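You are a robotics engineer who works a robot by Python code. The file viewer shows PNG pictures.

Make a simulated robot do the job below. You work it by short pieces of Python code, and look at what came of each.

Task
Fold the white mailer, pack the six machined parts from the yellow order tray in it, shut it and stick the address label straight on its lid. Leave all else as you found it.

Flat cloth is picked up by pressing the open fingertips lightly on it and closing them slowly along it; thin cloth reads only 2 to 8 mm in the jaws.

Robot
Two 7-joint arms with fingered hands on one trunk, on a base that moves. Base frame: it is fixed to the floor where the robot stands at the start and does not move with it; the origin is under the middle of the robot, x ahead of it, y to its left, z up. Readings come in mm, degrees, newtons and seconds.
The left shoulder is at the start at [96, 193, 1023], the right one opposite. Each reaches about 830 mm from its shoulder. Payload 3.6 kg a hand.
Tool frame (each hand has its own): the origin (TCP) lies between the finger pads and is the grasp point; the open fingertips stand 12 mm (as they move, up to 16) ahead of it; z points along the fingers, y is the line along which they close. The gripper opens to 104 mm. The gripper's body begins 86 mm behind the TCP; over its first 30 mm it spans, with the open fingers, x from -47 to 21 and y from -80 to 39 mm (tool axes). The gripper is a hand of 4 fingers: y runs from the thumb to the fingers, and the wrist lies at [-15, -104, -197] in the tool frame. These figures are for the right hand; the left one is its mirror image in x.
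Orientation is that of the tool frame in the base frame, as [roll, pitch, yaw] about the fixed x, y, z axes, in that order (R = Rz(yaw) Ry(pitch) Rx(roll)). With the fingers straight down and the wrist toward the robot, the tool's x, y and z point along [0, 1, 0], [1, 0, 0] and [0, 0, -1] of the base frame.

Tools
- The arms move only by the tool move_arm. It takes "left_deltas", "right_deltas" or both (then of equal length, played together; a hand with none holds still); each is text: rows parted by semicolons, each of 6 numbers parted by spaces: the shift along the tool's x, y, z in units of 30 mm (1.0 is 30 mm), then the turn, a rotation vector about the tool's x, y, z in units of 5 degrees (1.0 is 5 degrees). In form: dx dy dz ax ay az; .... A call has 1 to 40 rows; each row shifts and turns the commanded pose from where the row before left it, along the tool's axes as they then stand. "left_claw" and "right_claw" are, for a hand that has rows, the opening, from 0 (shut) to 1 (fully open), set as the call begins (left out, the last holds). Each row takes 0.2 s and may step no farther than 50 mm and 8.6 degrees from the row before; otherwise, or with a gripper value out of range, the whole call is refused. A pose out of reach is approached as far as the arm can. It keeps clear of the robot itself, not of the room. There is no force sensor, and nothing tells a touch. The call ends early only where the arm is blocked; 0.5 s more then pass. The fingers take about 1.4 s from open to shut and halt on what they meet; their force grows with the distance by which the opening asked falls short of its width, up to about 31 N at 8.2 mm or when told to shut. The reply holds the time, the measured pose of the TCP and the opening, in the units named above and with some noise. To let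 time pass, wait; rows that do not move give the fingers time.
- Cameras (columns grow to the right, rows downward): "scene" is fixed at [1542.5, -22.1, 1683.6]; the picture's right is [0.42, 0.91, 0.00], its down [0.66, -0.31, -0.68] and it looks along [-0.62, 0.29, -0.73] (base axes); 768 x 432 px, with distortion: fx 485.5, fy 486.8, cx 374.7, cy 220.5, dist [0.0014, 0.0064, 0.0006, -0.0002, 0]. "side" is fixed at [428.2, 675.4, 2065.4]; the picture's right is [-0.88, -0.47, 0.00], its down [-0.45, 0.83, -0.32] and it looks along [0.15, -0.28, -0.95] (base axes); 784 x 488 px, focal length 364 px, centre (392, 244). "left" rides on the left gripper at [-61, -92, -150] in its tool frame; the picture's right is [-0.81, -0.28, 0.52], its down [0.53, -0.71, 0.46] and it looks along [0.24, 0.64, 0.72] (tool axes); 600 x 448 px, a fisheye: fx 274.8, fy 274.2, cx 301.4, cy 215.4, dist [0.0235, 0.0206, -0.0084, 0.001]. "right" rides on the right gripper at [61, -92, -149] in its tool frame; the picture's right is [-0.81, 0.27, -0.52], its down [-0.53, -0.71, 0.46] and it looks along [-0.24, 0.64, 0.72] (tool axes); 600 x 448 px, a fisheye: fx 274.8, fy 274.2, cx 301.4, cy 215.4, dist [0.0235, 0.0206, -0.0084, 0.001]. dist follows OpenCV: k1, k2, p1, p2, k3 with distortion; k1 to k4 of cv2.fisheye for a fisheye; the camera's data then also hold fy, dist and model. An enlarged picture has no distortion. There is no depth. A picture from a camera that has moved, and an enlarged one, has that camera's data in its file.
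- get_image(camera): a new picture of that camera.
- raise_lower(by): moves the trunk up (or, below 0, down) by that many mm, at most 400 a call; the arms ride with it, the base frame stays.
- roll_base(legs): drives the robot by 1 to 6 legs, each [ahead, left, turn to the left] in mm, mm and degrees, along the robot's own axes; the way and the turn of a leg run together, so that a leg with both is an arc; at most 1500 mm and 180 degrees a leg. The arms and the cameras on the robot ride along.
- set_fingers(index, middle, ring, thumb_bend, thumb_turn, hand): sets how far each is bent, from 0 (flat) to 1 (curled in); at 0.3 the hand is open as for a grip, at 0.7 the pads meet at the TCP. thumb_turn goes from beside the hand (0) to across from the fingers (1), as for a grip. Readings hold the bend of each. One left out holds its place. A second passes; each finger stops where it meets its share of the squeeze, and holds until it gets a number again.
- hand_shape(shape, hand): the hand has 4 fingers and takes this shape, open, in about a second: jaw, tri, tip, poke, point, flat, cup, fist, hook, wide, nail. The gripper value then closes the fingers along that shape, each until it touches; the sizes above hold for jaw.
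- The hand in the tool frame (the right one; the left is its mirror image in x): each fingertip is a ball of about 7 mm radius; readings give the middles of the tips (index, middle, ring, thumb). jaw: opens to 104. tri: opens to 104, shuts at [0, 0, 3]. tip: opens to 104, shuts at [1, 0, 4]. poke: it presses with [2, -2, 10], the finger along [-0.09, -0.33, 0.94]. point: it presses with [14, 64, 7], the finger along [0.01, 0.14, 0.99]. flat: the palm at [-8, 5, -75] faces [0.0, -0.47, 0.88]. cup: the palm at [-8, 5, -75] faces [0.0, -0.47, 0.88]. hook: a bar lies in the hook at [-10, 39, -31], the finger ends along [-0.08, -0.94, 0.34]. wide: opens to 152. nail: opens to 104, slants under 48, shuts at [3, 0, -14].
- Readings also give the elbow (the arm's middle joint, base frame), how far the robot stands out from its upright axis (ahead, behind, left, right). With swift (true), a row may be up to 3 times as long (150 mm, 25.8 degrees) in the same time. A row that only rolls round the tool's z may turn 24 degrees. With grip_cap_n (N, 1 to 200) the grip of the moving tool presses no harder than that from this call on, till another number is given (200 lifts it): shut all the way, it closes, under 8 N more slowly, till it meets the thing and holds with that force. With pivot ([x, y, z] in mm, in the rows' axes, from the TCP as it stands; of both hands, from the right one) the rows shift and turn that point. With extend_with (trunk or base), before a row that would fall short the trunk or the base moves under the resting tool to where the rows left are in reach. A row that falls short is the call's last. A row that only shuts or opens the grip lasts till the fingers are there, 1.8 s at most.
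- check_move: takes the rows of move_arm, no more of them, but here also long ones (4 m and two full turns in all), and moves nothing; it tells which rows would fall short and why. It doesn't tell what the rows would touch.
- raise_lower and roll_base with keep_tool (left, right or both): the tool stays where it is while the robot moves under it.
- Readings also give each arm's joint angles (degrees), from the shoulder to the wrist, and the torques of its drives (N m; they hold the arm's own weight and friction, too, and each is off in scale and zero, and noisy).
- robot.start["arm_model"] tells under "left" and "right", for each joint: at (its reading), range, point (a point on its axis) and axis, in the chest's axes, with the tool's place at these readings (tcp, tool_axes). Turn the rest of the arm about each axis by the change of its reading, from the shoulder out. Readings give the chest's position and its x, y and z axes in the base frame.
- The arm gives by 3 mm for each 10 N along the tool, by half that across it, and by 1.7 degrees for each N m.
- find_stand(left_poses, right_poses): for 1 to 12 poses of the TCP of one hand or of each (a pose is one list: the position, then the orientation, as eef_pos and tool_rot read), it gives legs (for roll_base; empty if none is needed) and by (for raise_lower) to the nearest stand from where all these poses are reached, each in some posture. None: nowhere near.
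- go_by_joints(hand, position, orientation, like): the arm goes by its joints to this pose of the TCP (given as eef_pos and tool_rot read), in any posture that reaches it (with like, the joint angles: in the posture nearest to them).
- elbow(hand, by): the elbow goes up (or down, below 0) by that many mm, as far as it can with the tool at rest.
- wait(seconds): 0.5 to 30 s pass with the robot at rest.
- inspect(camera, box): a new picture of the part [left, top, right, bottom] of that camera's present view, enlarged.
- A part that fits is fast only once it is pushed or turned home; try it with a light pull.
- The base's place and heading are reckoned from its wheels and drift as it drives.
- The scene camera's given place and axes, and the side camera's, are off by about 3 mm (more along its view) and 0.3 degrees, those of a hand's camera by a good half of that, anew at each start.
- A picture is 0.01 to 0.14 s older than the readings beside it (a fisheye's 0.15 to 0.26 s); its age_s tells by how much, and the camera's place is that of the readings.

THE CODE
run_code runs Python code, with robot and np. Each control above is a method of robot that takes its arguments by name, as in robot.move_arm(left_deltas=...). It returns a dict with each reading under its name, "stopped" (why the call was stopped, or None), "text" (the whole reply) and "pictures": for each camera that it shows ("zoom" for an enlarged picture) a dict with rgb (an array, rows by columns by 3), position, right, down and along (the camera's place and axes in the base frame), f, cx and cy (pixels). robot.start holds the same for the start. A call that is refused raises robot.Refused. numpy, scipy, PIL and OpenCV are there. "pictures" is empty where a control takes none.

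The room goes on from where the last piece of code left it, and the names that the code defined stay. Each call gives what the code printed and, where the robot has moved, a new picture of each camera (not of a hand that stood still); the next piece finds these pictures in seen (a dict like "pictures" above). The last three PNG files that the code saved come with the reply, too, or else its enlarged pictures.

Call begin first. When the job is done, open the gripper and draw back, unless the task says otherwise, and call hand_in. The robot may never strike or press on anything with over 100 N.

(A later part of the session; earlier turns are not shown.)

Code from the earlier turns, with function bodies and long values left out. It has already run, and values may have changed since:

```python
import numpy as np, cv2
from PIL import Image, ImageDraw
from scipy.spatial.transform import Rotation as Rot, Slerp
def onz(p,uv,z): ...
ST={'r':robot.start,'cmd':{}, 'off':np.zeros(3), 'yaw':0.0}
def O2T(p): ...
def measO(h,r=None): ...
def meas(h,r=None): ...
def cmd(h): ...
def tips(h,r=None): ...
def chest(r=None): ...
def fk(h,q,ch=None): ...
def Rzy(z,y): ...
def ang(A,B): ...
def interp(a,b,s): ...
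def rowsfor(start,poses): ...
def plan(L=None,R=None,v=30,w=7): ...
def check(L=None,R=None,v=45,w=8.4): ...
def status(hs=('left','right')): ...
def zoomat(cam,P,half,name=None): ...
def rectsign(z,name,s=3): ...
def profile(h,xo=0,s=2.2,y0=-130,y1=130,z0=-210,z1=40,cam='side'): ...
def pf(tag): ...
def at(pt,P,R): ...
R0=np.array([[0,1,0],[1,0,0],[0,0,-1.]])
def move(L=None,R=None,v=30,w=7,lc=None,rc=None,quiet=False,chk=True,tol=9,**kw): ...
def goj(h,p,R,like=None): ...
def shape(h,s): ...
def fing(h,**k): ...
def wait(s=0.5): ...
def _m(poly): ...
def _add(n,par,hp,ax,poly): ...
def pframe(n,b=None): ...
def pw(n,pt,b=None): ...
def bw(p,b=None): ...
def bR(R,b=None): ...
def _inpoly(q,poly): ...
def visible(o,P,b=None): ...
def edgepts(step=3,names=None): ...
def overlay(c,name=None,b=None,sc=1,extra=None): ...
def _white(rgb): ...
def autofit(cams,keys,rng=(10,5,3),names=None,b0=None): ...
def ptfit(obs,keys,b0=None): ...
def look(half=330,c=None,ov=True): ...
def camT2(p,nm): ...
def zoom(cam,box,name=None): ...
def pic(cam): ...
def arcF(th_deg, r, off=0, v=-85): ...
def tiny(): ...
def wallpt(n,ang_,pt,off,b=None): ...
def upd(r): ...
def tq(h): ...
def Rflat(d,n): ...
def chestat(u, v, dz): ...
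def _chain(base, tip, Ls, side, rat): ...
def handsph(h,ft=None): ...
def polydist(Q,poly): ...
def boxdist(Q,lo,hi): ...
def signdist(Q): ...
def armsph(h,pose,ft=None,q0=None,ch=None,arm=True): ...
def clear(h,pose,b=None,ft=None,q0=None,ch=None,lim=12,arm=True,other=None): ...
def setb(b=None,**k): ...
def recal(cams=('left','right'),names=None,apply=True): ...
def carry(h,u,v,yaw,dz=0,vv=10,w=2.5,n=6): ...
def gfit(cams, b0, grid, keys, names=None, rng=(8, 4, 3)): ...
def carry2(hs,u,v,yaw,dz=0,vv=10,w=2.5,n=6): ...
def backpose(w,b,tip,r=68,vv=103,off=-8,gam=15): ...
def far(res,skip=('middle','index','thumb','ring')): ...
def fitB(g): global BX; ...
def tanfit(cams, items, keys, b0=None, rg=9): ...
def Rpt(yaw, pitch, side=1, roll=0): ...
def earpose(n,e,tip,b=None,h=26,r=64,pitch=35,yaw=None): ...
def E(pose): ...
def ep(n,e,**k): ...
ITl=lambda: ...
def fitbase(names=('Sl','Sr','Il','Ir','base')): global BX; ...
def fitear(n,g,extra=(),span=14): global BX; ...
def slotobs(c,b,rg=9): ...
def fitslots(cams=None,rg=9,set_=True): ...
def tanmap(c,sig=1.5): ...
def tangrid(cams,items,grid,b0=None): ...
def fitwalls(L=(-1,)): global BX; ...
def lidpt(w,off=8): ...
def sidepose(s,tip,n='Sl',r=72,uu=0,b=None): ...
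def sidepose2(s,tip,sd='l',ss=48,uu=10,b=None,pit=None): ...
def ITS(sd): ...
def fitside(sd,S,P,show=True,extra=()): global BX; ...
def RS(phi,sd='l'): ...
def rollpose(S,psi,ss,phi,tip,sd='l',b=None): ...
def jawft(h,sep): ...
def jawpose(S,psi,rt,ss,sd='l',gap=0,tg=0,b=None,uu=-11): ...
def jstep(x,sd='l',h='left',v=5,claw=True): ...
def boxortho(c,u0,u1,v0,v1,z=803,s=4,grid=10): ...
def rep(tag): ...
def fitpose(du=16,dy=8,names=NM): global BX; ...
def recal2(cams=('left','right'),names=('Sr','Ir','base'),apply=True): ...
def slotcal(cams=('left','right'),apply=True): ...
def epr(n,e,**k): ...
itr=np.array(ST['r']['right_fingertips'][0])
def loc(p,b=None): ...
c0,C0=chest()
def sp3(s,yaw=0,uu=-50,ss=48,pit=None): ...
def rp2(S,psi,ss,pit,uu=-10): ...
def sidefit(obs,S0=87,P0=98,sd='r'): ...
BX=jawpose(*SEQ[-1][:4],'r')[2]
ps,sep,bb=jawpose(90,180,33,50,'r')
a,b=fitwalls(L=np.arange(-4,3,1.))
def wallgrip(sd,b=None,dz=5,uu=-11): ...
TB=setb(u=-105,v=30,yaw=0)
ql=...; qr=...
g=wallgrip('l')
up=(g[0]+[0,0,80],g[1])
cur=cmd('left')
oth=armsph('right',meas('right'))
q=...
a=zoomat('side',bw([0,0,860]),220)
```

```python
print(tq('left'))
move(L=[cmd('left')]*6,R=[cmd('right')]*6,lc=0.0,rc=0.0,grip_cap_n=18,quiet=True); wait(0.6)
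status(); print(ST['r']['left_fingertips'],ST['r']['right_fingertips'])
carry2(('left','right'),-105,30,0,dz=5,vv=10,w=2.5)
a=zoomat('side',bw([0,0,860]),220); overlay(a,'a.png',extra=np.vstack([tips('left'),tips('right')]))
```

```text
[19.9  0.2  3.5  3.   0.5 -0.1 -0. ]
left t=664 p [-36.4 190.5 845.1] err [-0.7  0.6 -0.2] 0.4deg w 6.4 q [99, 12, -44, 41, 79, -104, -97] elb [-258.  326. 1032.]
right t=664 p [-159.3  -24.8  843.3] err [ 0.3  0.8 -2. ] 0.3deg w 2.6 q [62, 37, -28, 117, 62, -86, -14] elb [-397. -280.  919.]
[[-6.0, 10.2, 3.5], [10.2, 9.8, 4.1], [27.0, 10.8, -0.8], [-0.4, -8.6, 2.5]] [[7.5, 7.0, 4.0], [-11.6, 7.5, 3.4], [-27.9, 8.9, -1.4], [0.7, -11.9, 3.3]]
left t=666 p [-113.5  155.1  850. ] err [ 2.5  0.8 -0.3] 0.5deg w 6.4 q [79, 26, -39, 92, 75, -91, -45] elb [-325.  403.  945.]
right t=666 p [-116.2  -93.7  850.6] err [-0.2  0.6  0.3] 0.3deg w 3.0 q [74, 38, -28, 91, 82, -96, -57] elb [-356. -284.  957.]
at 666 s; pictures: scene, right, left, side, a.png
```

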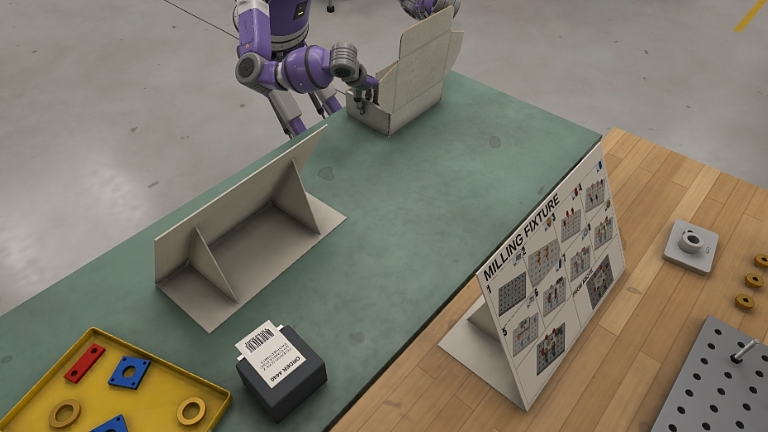

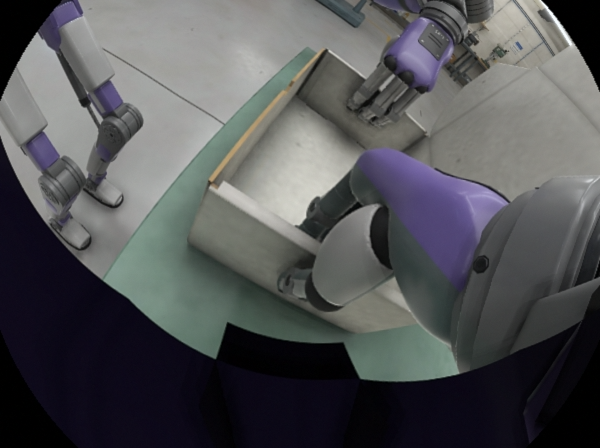

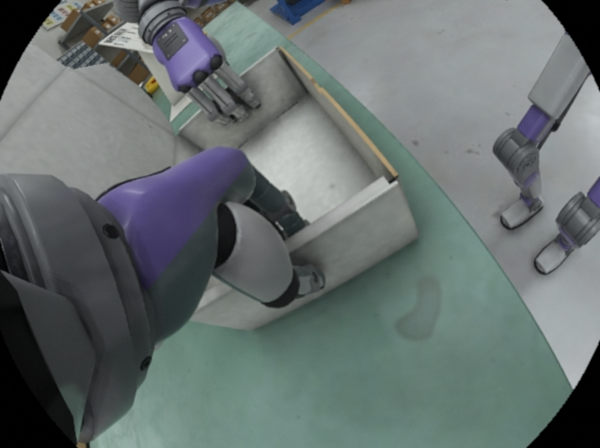

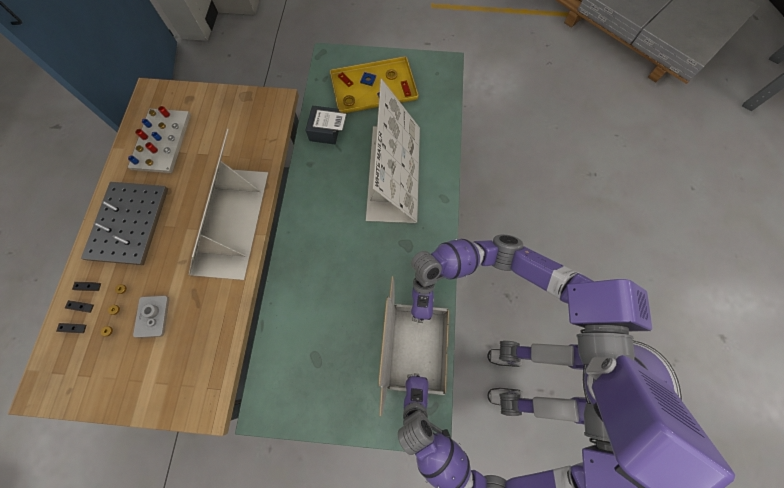

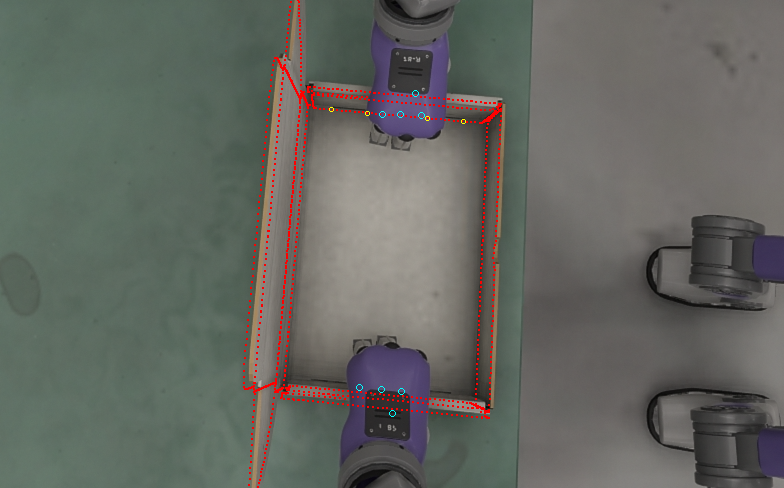

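```python
carry2(('left','right'),-80,24,0,dz=0,vv=8,w=2.5,n=3)
move(L=(cmd('left')[0]-[0,0,6],None),R=(cmd('right')[0]-[0,0,6],None),v=3)
move(L=[cmd('left')]*6,R=[cmd('right')]*6,lc=0.35,rc=0.35,grip_cap_n=200,quiet=True); wait(0.5)
move(L=(cmd('left')[0]+[-15,0,75],None),R=(cmd('right')[0]+[-15,0,75],None),v=15)
NM2=['F','Sl','Sr','Tl','Tr','L','K','Dl','Dr','B']
a=zoomat('side',bw([0,0,860]),220); b=zoomat('scene',bw([0,0,920]),230)
BX=autofit([a,b],['u','v','yaw'],rng=(10,5,3),names=['F','Sl','Sr','B'])
a,b=fitwalls(L=np.arange(-4,3,1.)); overlay(a,'a.png'); overlay(b,'b.png')
```

```text
left t=668 p [-90.5 147.4 851.4] err [ 0.5 -0.9  1.1] 0.3deg w 6.4 q [82, 22, -39, 84, 75, -91, -48] elb [-310.  386.  959.]
right t=668 p [ -89.1 -100.4  848.9] err [ 1.9 -0.2 -1.4] 0.4deg w 2.7 q [78, 36, -30, 83, 81, -96, -61] elb [-340. -273.  964.]
left t=669 p [-91.2 149.4 849.9] err [-0.2  1.1  5.6] 0.6deg w 6.3 q [82, 22, -40, 84, 75, -91, -49] elb [-310.  386.  960.]
right t=669 p [ -88.7 -100.   848.3] err [2.3 0.3 4. ] 0.6deg w 2.3 q [78, 36, -30, 83, 81, -96, -62] elb [-340. -273.  964.]
left t=674 p [-104.5  150.6  920.8] err [1.5 2.3 1.5] 0.3deg w 37.4 q [87, 23, -37, 91, 78, -98, -40] elb [-297.  391.  980.]
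right t=674 p [-105.6 -101.4  918.4] err [ 0.4 -1.2 -0.9] 0.1deg w 35.3 q [84, 40, -31, 90, 89, -100, -52] elb [-334. -290.  993.]
fit {'u': -78.5, 'v': 16.1, 'yaw': 0.3} n 283 med 0.8
{'F': 88.2, 'B': 86.0, 'L': 1.1}
at 674 s; pictures: scene, right, left, side, a.png, b.png
```

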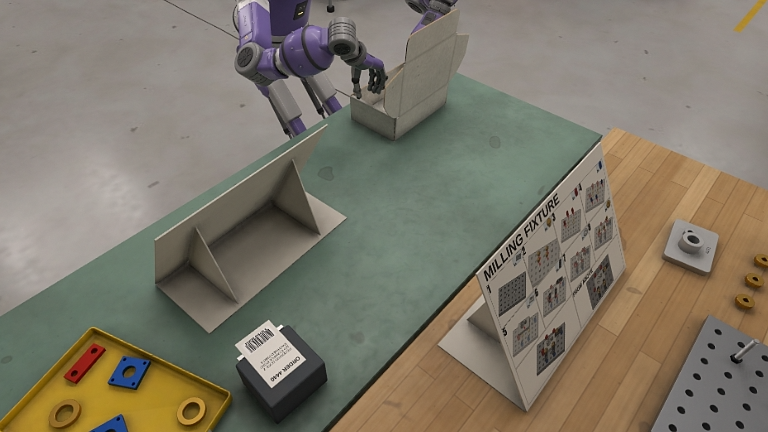

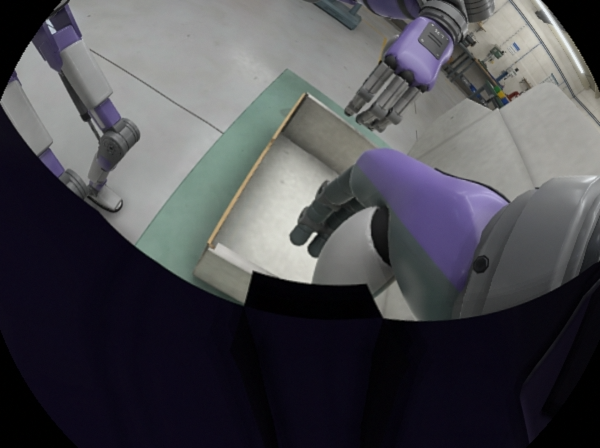

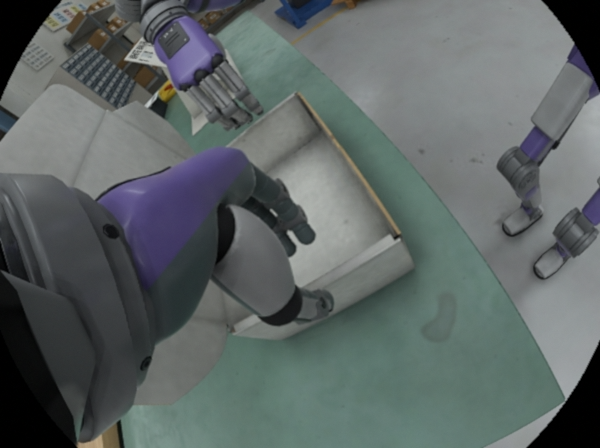

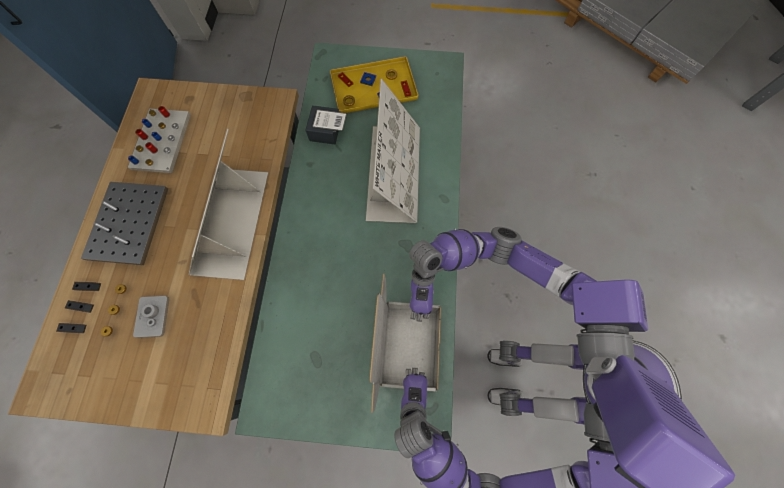

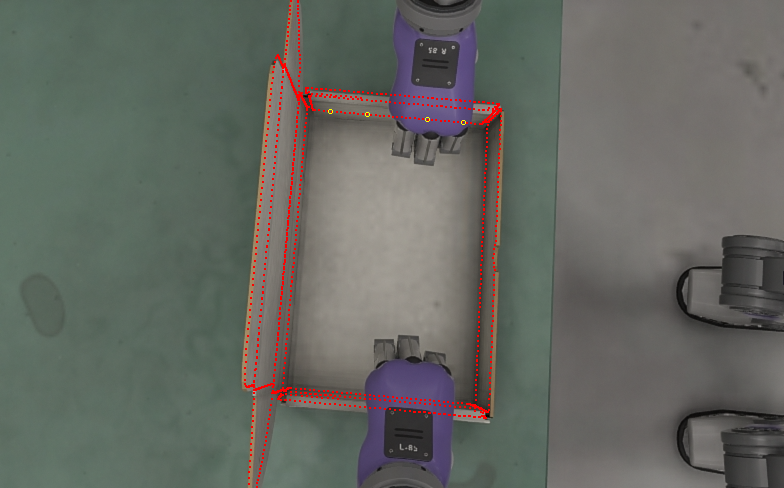

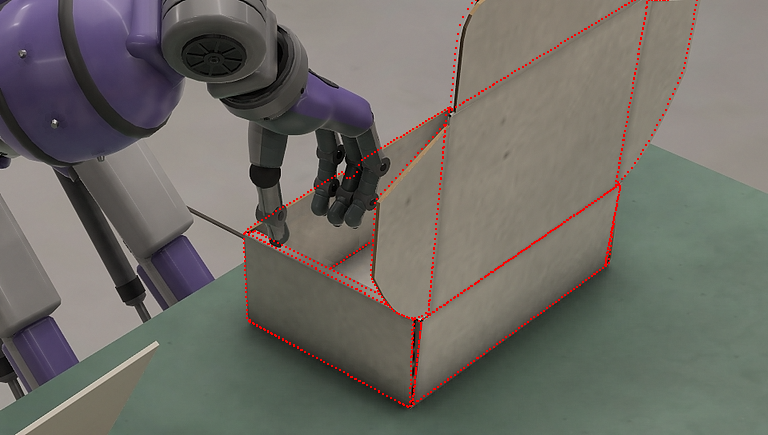

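```python
BX['v']=18.3
ftp=np.array([[11.7,93.9,-21.9],[-9.8,-7.3,-57.1],[-24.9,-9.9,-63.2],[17.9,30.8,-27.1]]); itl=itr*[-1,1,1]
def dpose(sd,D,b=None,l=88,d=57,pitch=25,yaw=None,L=None):
    b=b or BX; sg=1 if sd=='l' else -1
    if L is not None: b=setb(b,L=L)
    if yaw is None: yaw=np.interp(D,[0,45,90,130],[-8,0,10,20])
    return at(itl if sd=='l' else itr,wallpt('D'+sd,D,(164.2+l,sg*(116.1+d)),-9,b),bR(Rpt(yaw,pitch,sg),b))
chH=(np.array([-589.9,87.8,1226.8]),C0)
for vb_ in (18,95):
  for pitch in (20,35):
    b_=setb(v=vb_); print('v',vb_,'pitch',pitch)
    for sd,h in (('r','right'),('l','left')):
      q=np.array([60,40,-20,80,80,-80,-50.])
      for D in (-14,45,95):
        r,q,e=clear(h,dpose(sd,D,b_,pitch=pitch),b=setb(b_,**{'D'+sd:max(D,0)}),ft=ftp*([1,1,1] if sd=='r' else [-1,1,1]),q0=q,ch=chH,lim=15); print('  ',sd,D,r,q.round(),round(e,1))
```

```text
v 18 pitch 20
   r -14 {'wrist-SIGN': -25, 'cam-SIGN': 9} [  95.   27.  -27.   11.   86.  -90. -116.] 99.7
   r 45 {'index-Dr': 8, 'indextip-Dr': 2, 'wrist-SIGN': -5} [  93.   29.  -28.   11.   91.  -96. -112.] 45.4
   r 95 {'index-Dr': 12, 'indextip-Dr': 2} [  94.   26.  -27.    3.   93.  -96. -110.] 8.9
   l -14 {} [  95.   15.  -40.   11.   98.  -85. -109.] 70.7
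   l 45 {'index-Dl': 8, 'indextip-Dl': 2} [  94.   17.  -40.   11.  103.  -91. -105.] 12.8
   l 95 {'index-Dl': 12, 'indextip-Dl': 2} [ 72.  31. -37.  62. 103. -72. -74.] 0.0
v 18 pitch 35
   r -14 {'wrist-SIGN': 14} [ 100.   25.  -33.   11.   77.  -89. -115.] 81.5
   r 45 {'index-Dr': 6, 'indextip-Dr': 2} [  99.   28.  -35.   11.   82.  -96. -109.] 28.3
   r 95 {'index-Dr': 8, 'indextip-Dr': 2} [ 101.   24.  -35.    3.   84.  -96. -103.] 23.0
   l -14 {} [ 100.   13.  -39.   11.   83.  -85. -105.] 56.1
   l 45 {'index-Dl': 6, 'indextip-Dl': 2} [ 102.   13.  -38.    5.   84.  -92. -102.] 0.0
   l 95 {'index-Dl': 8, 'indextip-Dl': 2} [101.   9. -39.   3.  86. -91. -93.] 48.5
v 95 pitch 20
   r -14 {} [  95.   21.  -31.   11.   90.  -88. -112.] 81.7
   r 45 {'index-Dr': 8, 'indextip-Dr': 2} [  93.   23.  -32.   11.   96.  -94. -108.] 25.3
   r 95 {'index-Dr': 12, 'indextip-Dr': 2} [ 71.  33. -27.  55. 100. -82. -80.] 0.0
   l -14 {} [  95.   21.  -33.   11.   91.  -88. -113.] 84.6
   l 45 {'index-Dl': 8, 'indextip-Dl': 2} [  93.   24.  -34.   11.   97.  -94. -109.] 28.4
   l 95 {'index-Dl': 12, 'indextip-Dl': 2} [ 73.  33. -29.  52. 102. -83. -82.] 0.0
v 95 pitch 35
   r -14 {} [ 100.   19.  -34.   11.   79.  -88. -110.] 65.3
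   r 45 {'index-Dr': 6, 'indextip-Dr': 2} [  99.   21.  -35.   11.   83.  -94. -104.] 10.0
   r 95 {'index-Dr': 8, 'indextip-Dr': 2} [ 75.  34. -29.  63.  87. -87. -68.] 0.0
   l -14 {} [ 100.   19.  -33.   11.   78.  -88. -110.] 68.1
   l 45 {'index-Dl': 6, 'indextip-Dl': 2} [  99.   21.  -35.   11.   83.  -94. -105.] 12.9
   l 95 {'index-Dl': 8, 'indextip-Dl': 2} [101.  17. -36.   3.  84. -94. -99.] 37.1
at 674 s; pictures: none, as the robot has not moved
```

```python
cs=pic('side'); print('toe',onz(cs,(487,357),30),onz(cs,(487,396),30))
z=zoom('side',[440,300,640,425],'a.png'); z2=zoom('scene',[220,20,420,150],'b.png')
print(ST['r']['stands out'],ST['r']['robot x, y, heading'],O2T(list(ST['r']['robot x, y, heading'][:2])+[0]),chest()[0])
cl=pic('left'); Image.fromarray(cl['rgb']).save('c.png')
```

```text
toe [-526.1   -6.4   30. ] [-527.   186.4   30. ]
[590.0, 271.0, 376.0, 460.0] [-115.9, 439.0, 23.3] [-626.7   90.     0. ] [-565.9   89.4 1135.9]
at 674 s; pictures: a.png, b.png, c.png
```

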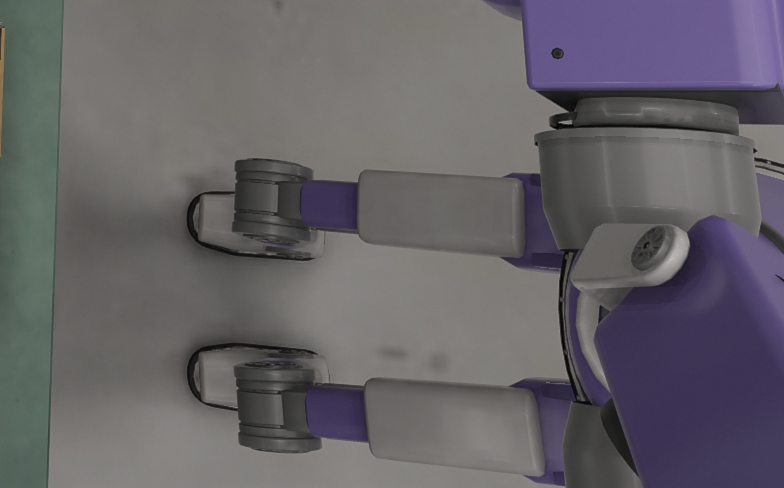

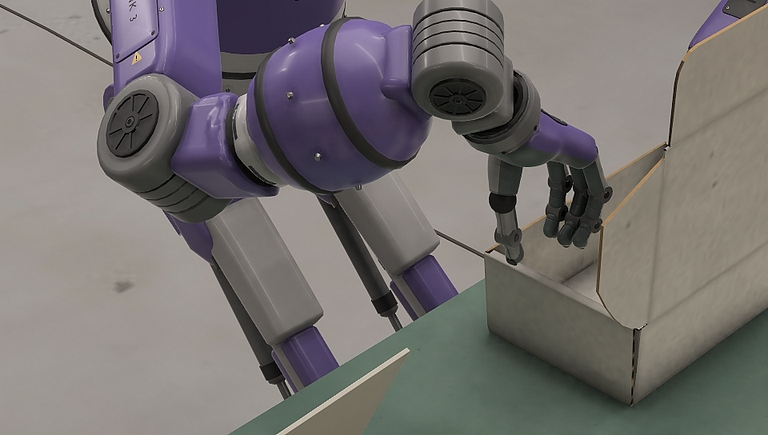

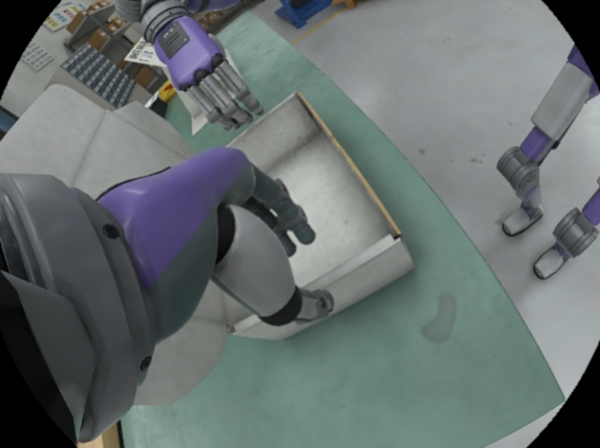

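```python
upd(robot.raise_lower(by=90,keep_tool='both')); status()
upd(robot.roll_base(legs=[[130,0,0]],keep_tool='both')); status()
print(ST['r']['robot x, y, heading'],O2T(list(ST['r']['robot x, y, heading'][:2])+[0]),chest()[0])
overlay(pic('left'),'a.png'); overlay(pic('right'),'b.png')
```

```text
left t=676 p [-105.2  150.3  920.5] err [0.8 2.  1.2] 0.3deg w 37.4 q [74, 23, -42, 82, 75, -88, -51] elb [-329.  387. 1046.]
right t=676 p [-105.5 -101.2  918.5] err [ 0.5 -0.9 -0.8] 0.1deg w 35.3 q [71, 38, -36, 81, 84, -91, -63] elb [-360. -280. 1061.]
left t=679 p [-107.6  151.1  919.9] err [-1.6  2.8  0.6] 0.2deg w 37.4 q [60, 35, -40, 117, 73, -87, -32] elb [-268.  447. 1014.]
right t=679 p [-106.6 -100.   919.3] err [-0.6  0.3 -0. ] 0.2deg w 35.3 q [50, 55, -28, 115, 89, -84, -50] elb [-329. -345. 1058.]
[1.8, 488.1, 23.6] [-499.2   89.7    0. ] [-460.4   91.2 1225. ]
at 679 s; pictures: scene, left, side, a.png, b.png
```

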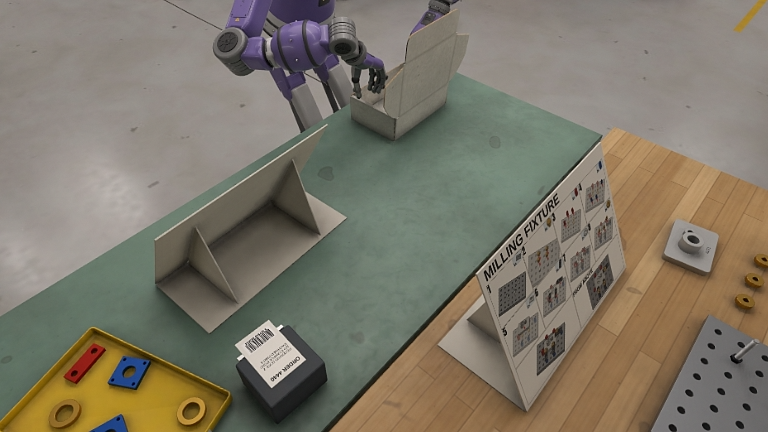

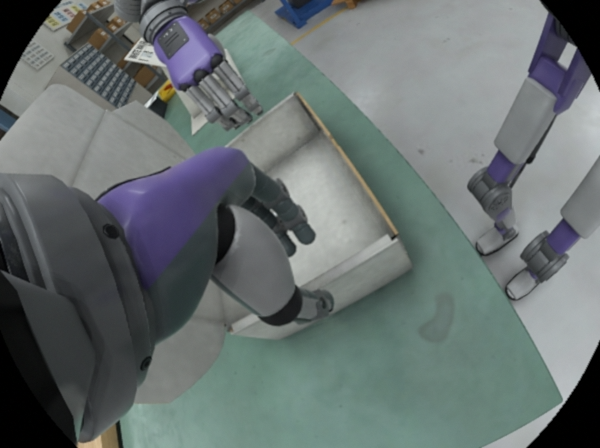

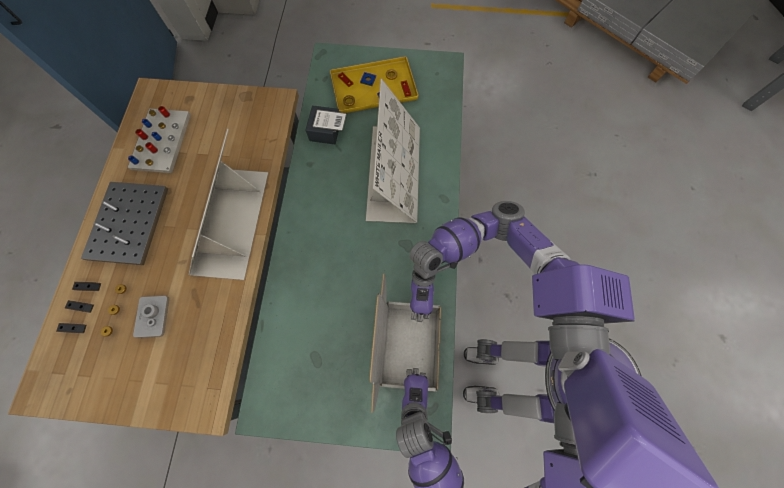

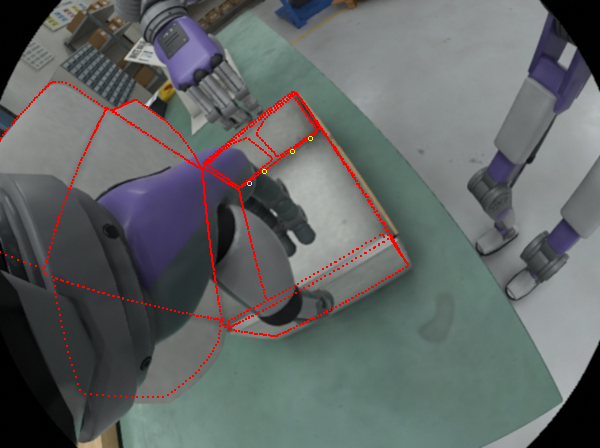

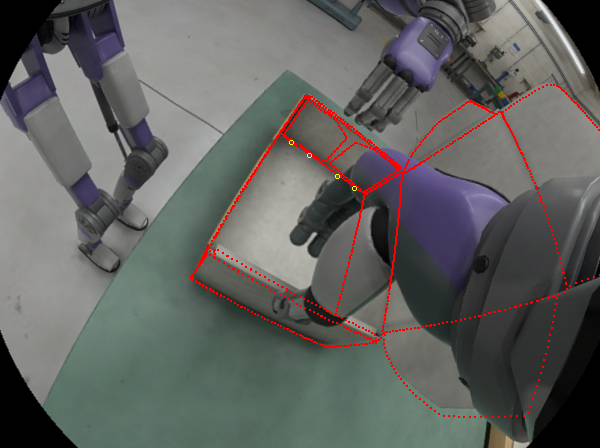

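```python
gl=wallgrip('l'); gr=wallgrip('r'); gl=(gl[0]+[0,-1.5,0],gl[1])
move(L=[(gl[0]+[0,0,60],gl[1]),gl],R=[(gr[0]+[0,0,60],gr[1]),gr],v=12,quiet=True)
move(L=[cmd('left')]*6,R=[cmd('right')]*6,lc=0.0,rc=0.0,grip_cap_n=18,quiet=True); wait(0.6); status()
carry2(('left','right'),-80,92,0,dz=4,vv=8,w=2.5,n=5)
move(L=(cmd('left')[0]-[0,0,3],None),R=(cmd('right')[0]-[0,0,3],None),v=2)
move(L=[cmd('left')]*6,R=[cmd('right')]*6,lc=0.35,rc=0.35,grip_cap_n=200,quiet=True); wait(0.5)
move(L=(cmd('left')[0]+[-15,0,85],None),R=(cmd('right')[0]+[-15,0,85],None),v=15)
a=zoomat('side',bw([0,0,860]),220); b=zoomat('scene',bw([0,0,920]),230)
overlay(a,'a.png'); overlay(b,'b.png')
```

```text
left t=685 p [-90.5 143.9 845.5] err [-0.4  2.9  0.2] 0.2deg w 5.1 q [55, 32, -44, 106, 68, -79, -41] elb [-286.  433.  991.]
right t=685 p [ -90.2 -105.   846.2] err [-1.3  1.   0.9] 0.3deg w 6.6 q [46, 50, -31, 105, 84, -78, -60] elb [-334. -334. 1031.]
left t=687 p [-94.2 217.9 850.2] err [-3.2  3.1  0.9] 0.5deg w 6.5 q [52, 42, -38, 108, 76, -79, -49] elb [-311.  482. 1012.]
right t=687 p [-91.7 -31.2 849.8] err [-0.7  1.1  0.5] 0.4deg w 5.2 q [50, 42, -37, 108, 75, -79, -49] elb [-308. -295. 1016.]
left t=688 p [-94.2 217.8 849.7] err [-3.2  3.   3.4] 0.6deg w 6.2 q [51, 42, -38, 108, 76, -78, -50] elb [-311.  482. 1012.]
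right t=688 p [-92.3 -30.2 849.3] err [-1.3  2.   3. ] 0.4deg w 5.2 q [50, 42, -37, 108, 75, -79, -49] elb [-308. -296. 1012.]
left t=693 p [-108.1  218.9  931.7] err [-2.1  4.1  0.4] 0.4deg w 36.7 q [57, 45, -34, 118, 82, -86, -39] elb [-295.  498. 1039.]
right t=693 p [-108.8  -30.9  931.1] err [-2.8  1.4 -0.2] 0.3deg w 35.1 q [56, 45, -33, 119, 82, -86, -38] elb [-292. -312. 1036.]
at 693 s; pictures: scene, right, left, side, a.png, b.png
```

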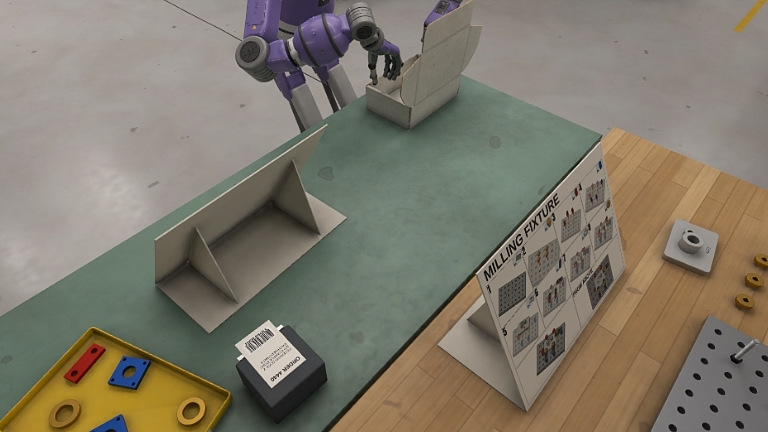

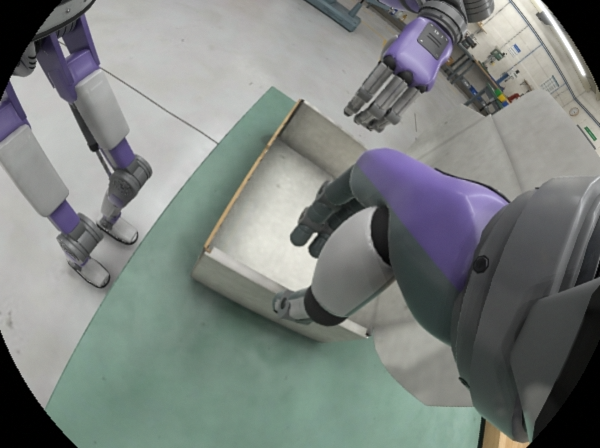

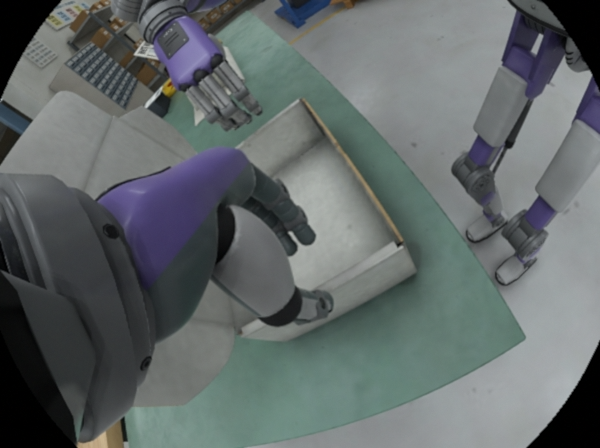

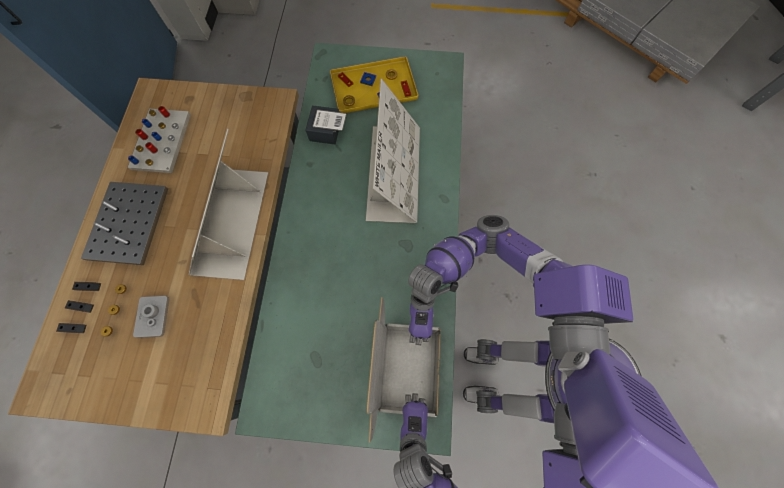

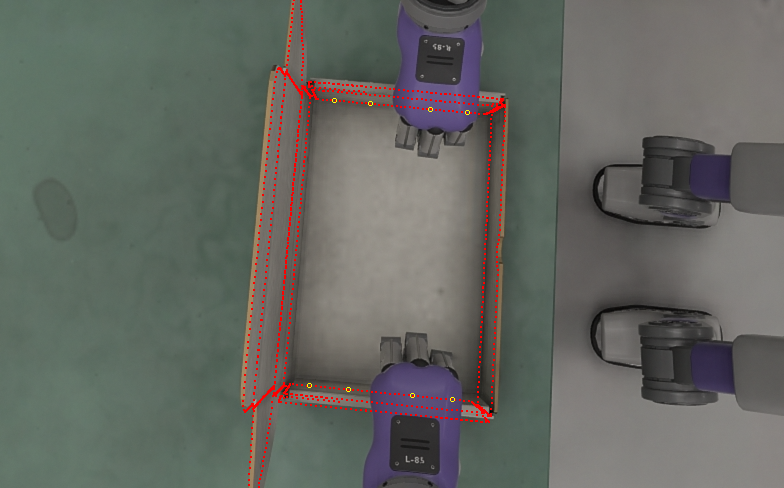

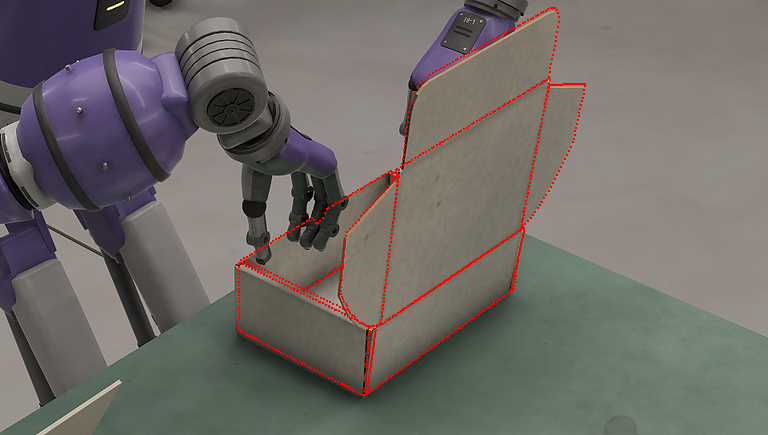

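```python
def sync2(hs=('left','right'),n=4):
    A={h:[] for h in hs}
    for i in range(n):
        wait(0.5)
        for h in hs: A[h].append(measO(h))
    for h in hs: ST['cmd'][h]=(np.mean([a[0] for a in A[h]],0),Rot.from_matrix([a[1] for a in A[h]]).mean().as_matrix())
sync2()
a,b=fitwalls(L=np.arange(-4,3,1.))
for sd,h,o in (('r','right','left'),('l','left','right')):
    sg=1 if sd=='l' else -1
    hp=(bw([-8,sg*5,812]),bR(R0)); r,qo,e=clear(o,hp,ft=jawft(o,100),q0=[60,20,-50,90,30,-60,20],lim=15); print(o,r,qo.round(),round(e,1)); oth=armsph(o,hp,ft=jawft(o,100),q0=qo)
    q=None
    for D in (-22,0,45,95):
        r,q,e=clear(h,dpose(sd,D,pitch=22),b=setb(**{'D'+sd:max(D,0)}),ft=ftp*[-sg,1,1],q0=q,lim=25,other=oth); print('  ',sd,D,loc(dpose(sd,D,pitch=22)[0]),r,q.round(),round(e,1))
tiny()
```

```text
{'F': 87.8, 'B': 89.8, 'L': -4.3}
left {'index-base': 13, 'indextip-base': -3, 'middle-base': 12, 'middletip-base': -4, 'ringtip-base': 0, 'thumbtip-base': -2, 'indextip-table': -1, 'middle-table': 14, 'middletip-table': -2, 'ringtip-table': 2, 'thumbtip-table': 0} [ 40.  14. -54. 115.  -8. -91.  54.] 0.0
   r -22 [ 144.7 -242.4  914. ] {'index-Dr': 22, 'indextip-Dr': 23} [  91.   25.  -28.   15.   89. -106. -111.] 0.6
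   r 0 [ 124.1 -250.3  915.6] {'index-Dr': 2, 'indextip-Dr': 2} [  79.   31.  -24.   37.   94. -106. -100.] 0.0
   r 45 [  70.1 -243.1  919. ] {'index-Dr': 8, 'indextip-Dr': 2} [ 57.  41. -13.  73. 101. -96. -81.] 0.0
   r 95 [  29.9 -201.5  920.9] {'index-Dr': 11, 'indextip-Dr': 2} [ 39.  42.  -5.  98.  97. -82. -63.] 0.0
right {'index-base': 13, 'indextip-base': -3, 'middle-base': 12, 'middletip-base': -4, 'ringtip-base': 0, 'thumbtip-base': -2, 'indextip-table': -1, 'middle-table': 14, 'middletip-table': -2, 'ringtip-table': 2, 'thumbtip-table': 0} [ 40.  14. -53. 115.  -9. -92.  54.] 0.0
   l -22 [144.7 242.4 914. ] {'index-Dl': 22, 'indextip-Dl': 23} [  93.   23.  -33.   12.   92. -105. -113.] 3.8
   l 0 [124.1 250.3 915.6] {'index-Dl': 2, 'indextip-Dl': 2} [  83.   30.  -30.   32.   96. -105. -103.] 0.0
   l 45 [ 70.1 243.1 919. ] {'index-Dl': 8, 'indextip-Dl': 2} [ 60.  42. -20.  71. 104. -94. -82.] 0.0
   l 95 [ 29.9 201.5 920.9] {'index-Dl': 11, 'indextip-Dl': 2} [ 42.  46. -12.  97. 101. -78. -65.] 0.0
at 695 s; pictures: scene, side, t.png
```

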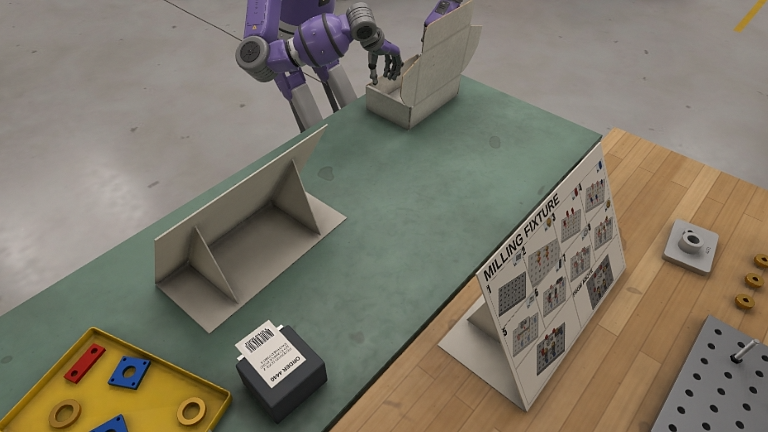

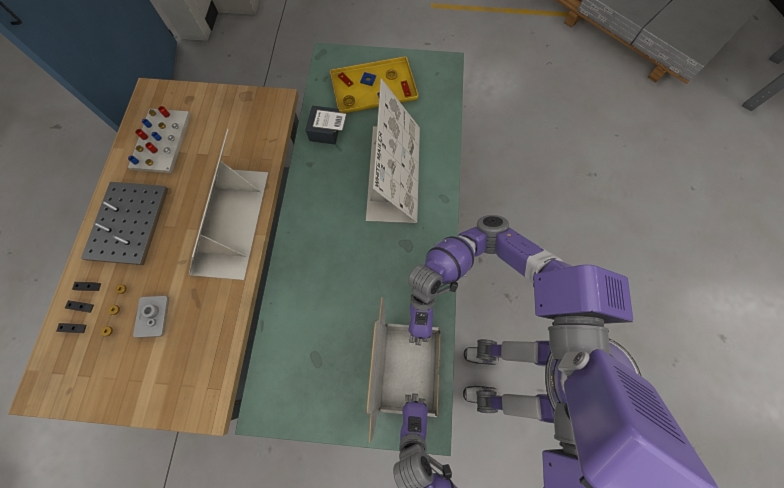

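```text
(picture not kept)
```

```python
BX.update(B=86.,L=0.5,F=88.)
def dp(sd,D,**k): return dpose(sd,D,pitch=22,yaw=np.interp(D,[0,45,95],[2,8,14]),**k)
Rr=bR(Rpt(6,22,-1))
w1=at(itr,bw([-10,-250,985]),Rr)
cur=cmd('right'); w0=(cur[0]+[0,-110,20],cur[1])
move(R=[w0],v=20,quiet=True)
move(R=[w1],L=[(bw([-12,5,935]),bR(R0))],v=20)
shape('right','point'); fing('right',index=0.02)
move(L=[(bw([-6,-5,835]),bR(R0))],v=15,lc=0.85,quiet=True)
move(L=[(bw([-6,-5,816]),bR(R0))],v=8,quiet=True); move(L=[(bw([-6,-5,804]),bR(R0))],v=3,tol=14)
itr=np.array(ST['r']['right_fingertips'][0]); print(itr)
w2=at(itr,bw([113,-225,972]),bR(Rpt(4,22,-1)))
for ps in (interp(w1,w2,.5),w2,interp(w2,dp('r',-14),.5),dp('r',-14)): print(clear('right',ps,lim=25))
move(R=[w2],v=18); move(R=[dp('r',-14)],v=10)
a=zoomat('side',bw([60,-140,960]),150); b=zoomat('scene',bw([60,-140,960]),150)
overlay(a,'a.png',extra=tips('right')[:1]); overlay(b,'b.png',extra=tips('right')[:1])
```

```text
left t=699 p [-92.   96.3 935.6] err [-0.  -0.7  0.6] 0.3deg w 36.7 q [54, 12, -52, 129, 3, -115, 54] elb [-271.  332.  959.]
right t=699 p [ -86.4 -239.4  928.6] err [ 0.3 -0.9 -2.1] 0.4deg w 34.7 q [35, 60, -5, 84, 119, -89, -85] elb [-375. -371. 1071.]
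left t=707 p [-82.6  86.4 812.1] err [ 3.4 -0.6  8.1] 0.9deg w 86.9 q [44, 16, -58, 114, -6, -91, 59] elb [-318.  349.  938.]
[ 11.3  94.2 -22.6]
({}, array([ 54.9,  50.9, -15.3,  68.4, 109.8, -94.8, -85.8]), 0.009620786120632885)
({'wrist-SIGN': -14}, array([ 73.2,  40.3, -22.9,  44.4, 101. , -99.3, -94.2]), 0.031451575145315706)
({'index-Dr': 16, 'indextip-Dr': 12, 'wrist-SIGN': 9}, array([ 71.9,  38.7, -23.3,  48.5, 101. , -97.2, -91.3]), 0.025541258074849874)
({'index-Dr': 11, 'indextip-Dr': 13}, array([ 71.3,  36.7, -24.1,  51.5, 100.5, -95.3, -88.9]), 0.02200212147837617)
right t=710 p [  38.4 -214.8  918.7] err [-0.3 -1.5  1.8] 0.5deg w 49.2 q [74, 40, -23, 43, 101, -100, -95] elb [-232. -293. 1080.]
right t=711 p [  47.9 -157.2  914.7] err [ 0.8 -0.2  0.6] 0.2deg w 49.2 q [72, 36, -24, 50, 100, -96, -89] elb [-224. -273. 1064.]
at 711 s; pictures: scene, right, left, side, a.png, b.png
```

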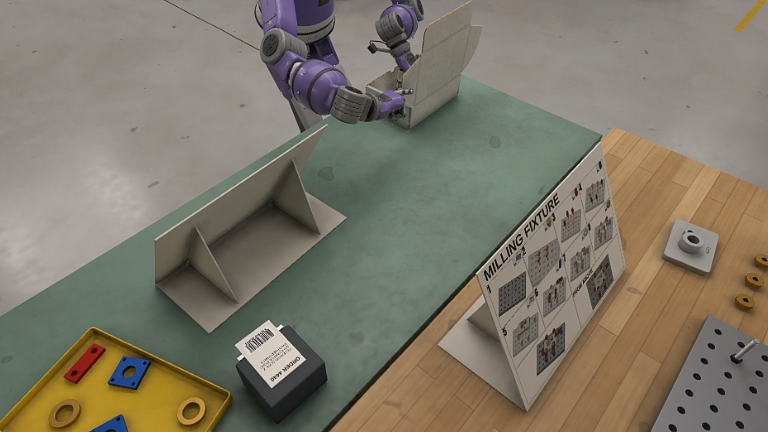

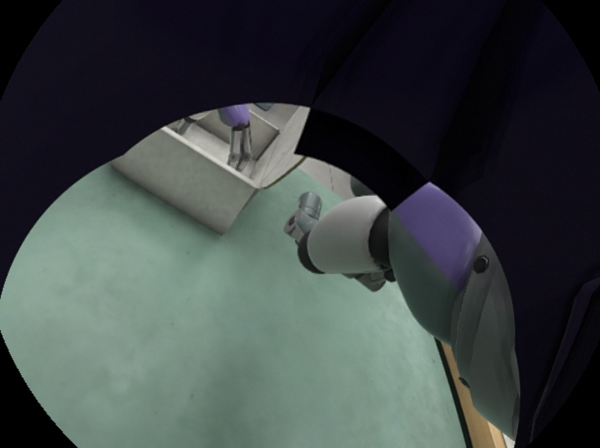

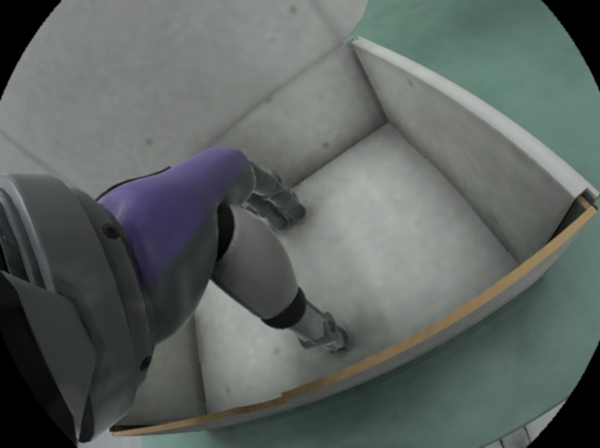

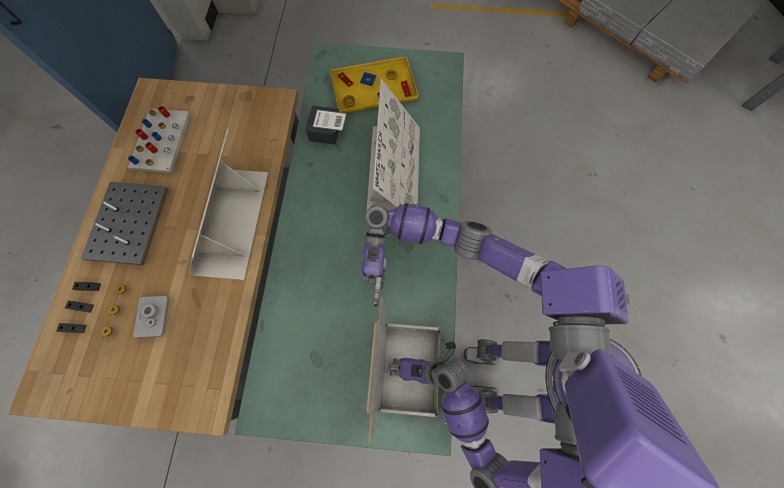

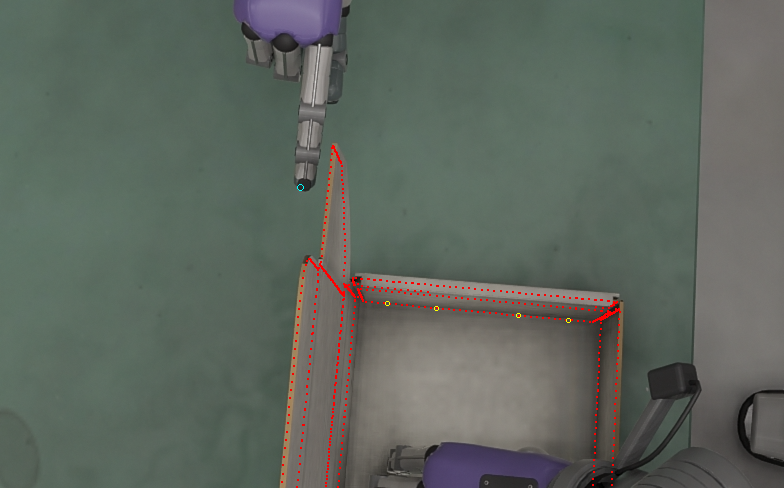

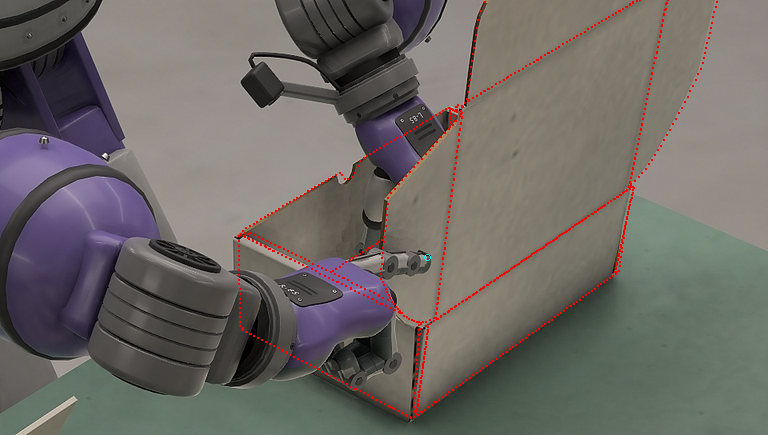

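```python
def shiftchk(cam,box):
    A=cv2.cvtColor(robot.start['pictures'][cam]['rgb'],cv2.COLOR_RGB2GRAY).astype(np.float32); B=cv2.cvtColor(pic(cam)['rgb'],cv2.COLOR_RGB2GRAY).astype(np.float32)
    x0,y0,x1,y1=box; w=cv2.createHanningWindow((x1-x0,y1-y0),cv2.CV_32F)
    return np.round(cv2.phaseCorrelate(A[y0:y1,x0:x1].copy(),B[y0:y1,x0:x1].copy(),w)[0],2).tolist()
def scenechk():
    print('sign top',shiftchk('scene',(280,130,340,190)),'sign foot',shiftchk('scene',(300,190,360,250)),'sign left',shiftchk('scene',(140,220,240,340)),'disp',shiftchk('scene',(225,315,335,425)),'tray',shiftchk('scene',(50,315,130,360)))
scenechk()
def safe(h,poses,b=None,ft=None,ignore=(),lim=4,other=None,n=3,verbose=False):
    cur=cmd(h); q=None; worst={}
    for ps in poses:
        for s in np.linspace(0,1,n+1)[1:]:
            r,q,e=clear(h,interp(cur,ps,s),b=b,ft=ft,q0=q,lim=lim,other=other)
            for k,x in r.items():
                if not any(i in k for i in ignore): worst[k]=min(worst.get(k,99),x)
        cur=ps
    if worst: print('CLEAR',h,worst); raise RuntimeError('too close')
    return poses
print(clear('right',dp('r',0),lim=40)[0],clear('right',dp('r',20),lim=40)[0])
```

```text
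sign top [-0.05, 0.12] sign foot [0.08, -0.0] sign left [0.02, -0.08] disp [-0.02, 0.02] tray [0.01, 0.37]
{'index-Dr': -2, 'indextip-Dr': -1, 'thumbtip-Dr': 37, 'wrist-SIGN': 33} {'index-Dr': 5, 'indextip-Dr': 4}
at 711 s; pictures: none, as the robot has not moved
```

```python
move(R=[dp('r',D) for D in (0,15,30,45,58)],v=4)
print(ST['r']['right_fingertips'][0])
a=zoomat('side',bw([40,-100,960]),150); b=zoomat('scene',bw([40,-100,980]),170)
bb=setb(Dr=50)
overlay(a,'a.png',b=bb,extra=tips('right')[:1]); overlay(b,'b.png',b=bb,extra=tips('right')[:1])
```

```text
right t=716 p [ -29.1 -144.2  917.6] err [ 0.8 -1.  -0.6] 0.3deg w 53.9 q [46, 49, -15, 86, 107, -80, -73] elb [-328. -331. 1038.]
[7.3, 98.7, -28.5]
at 716 s; pictures: scene, right, side, a.png, b.png
```

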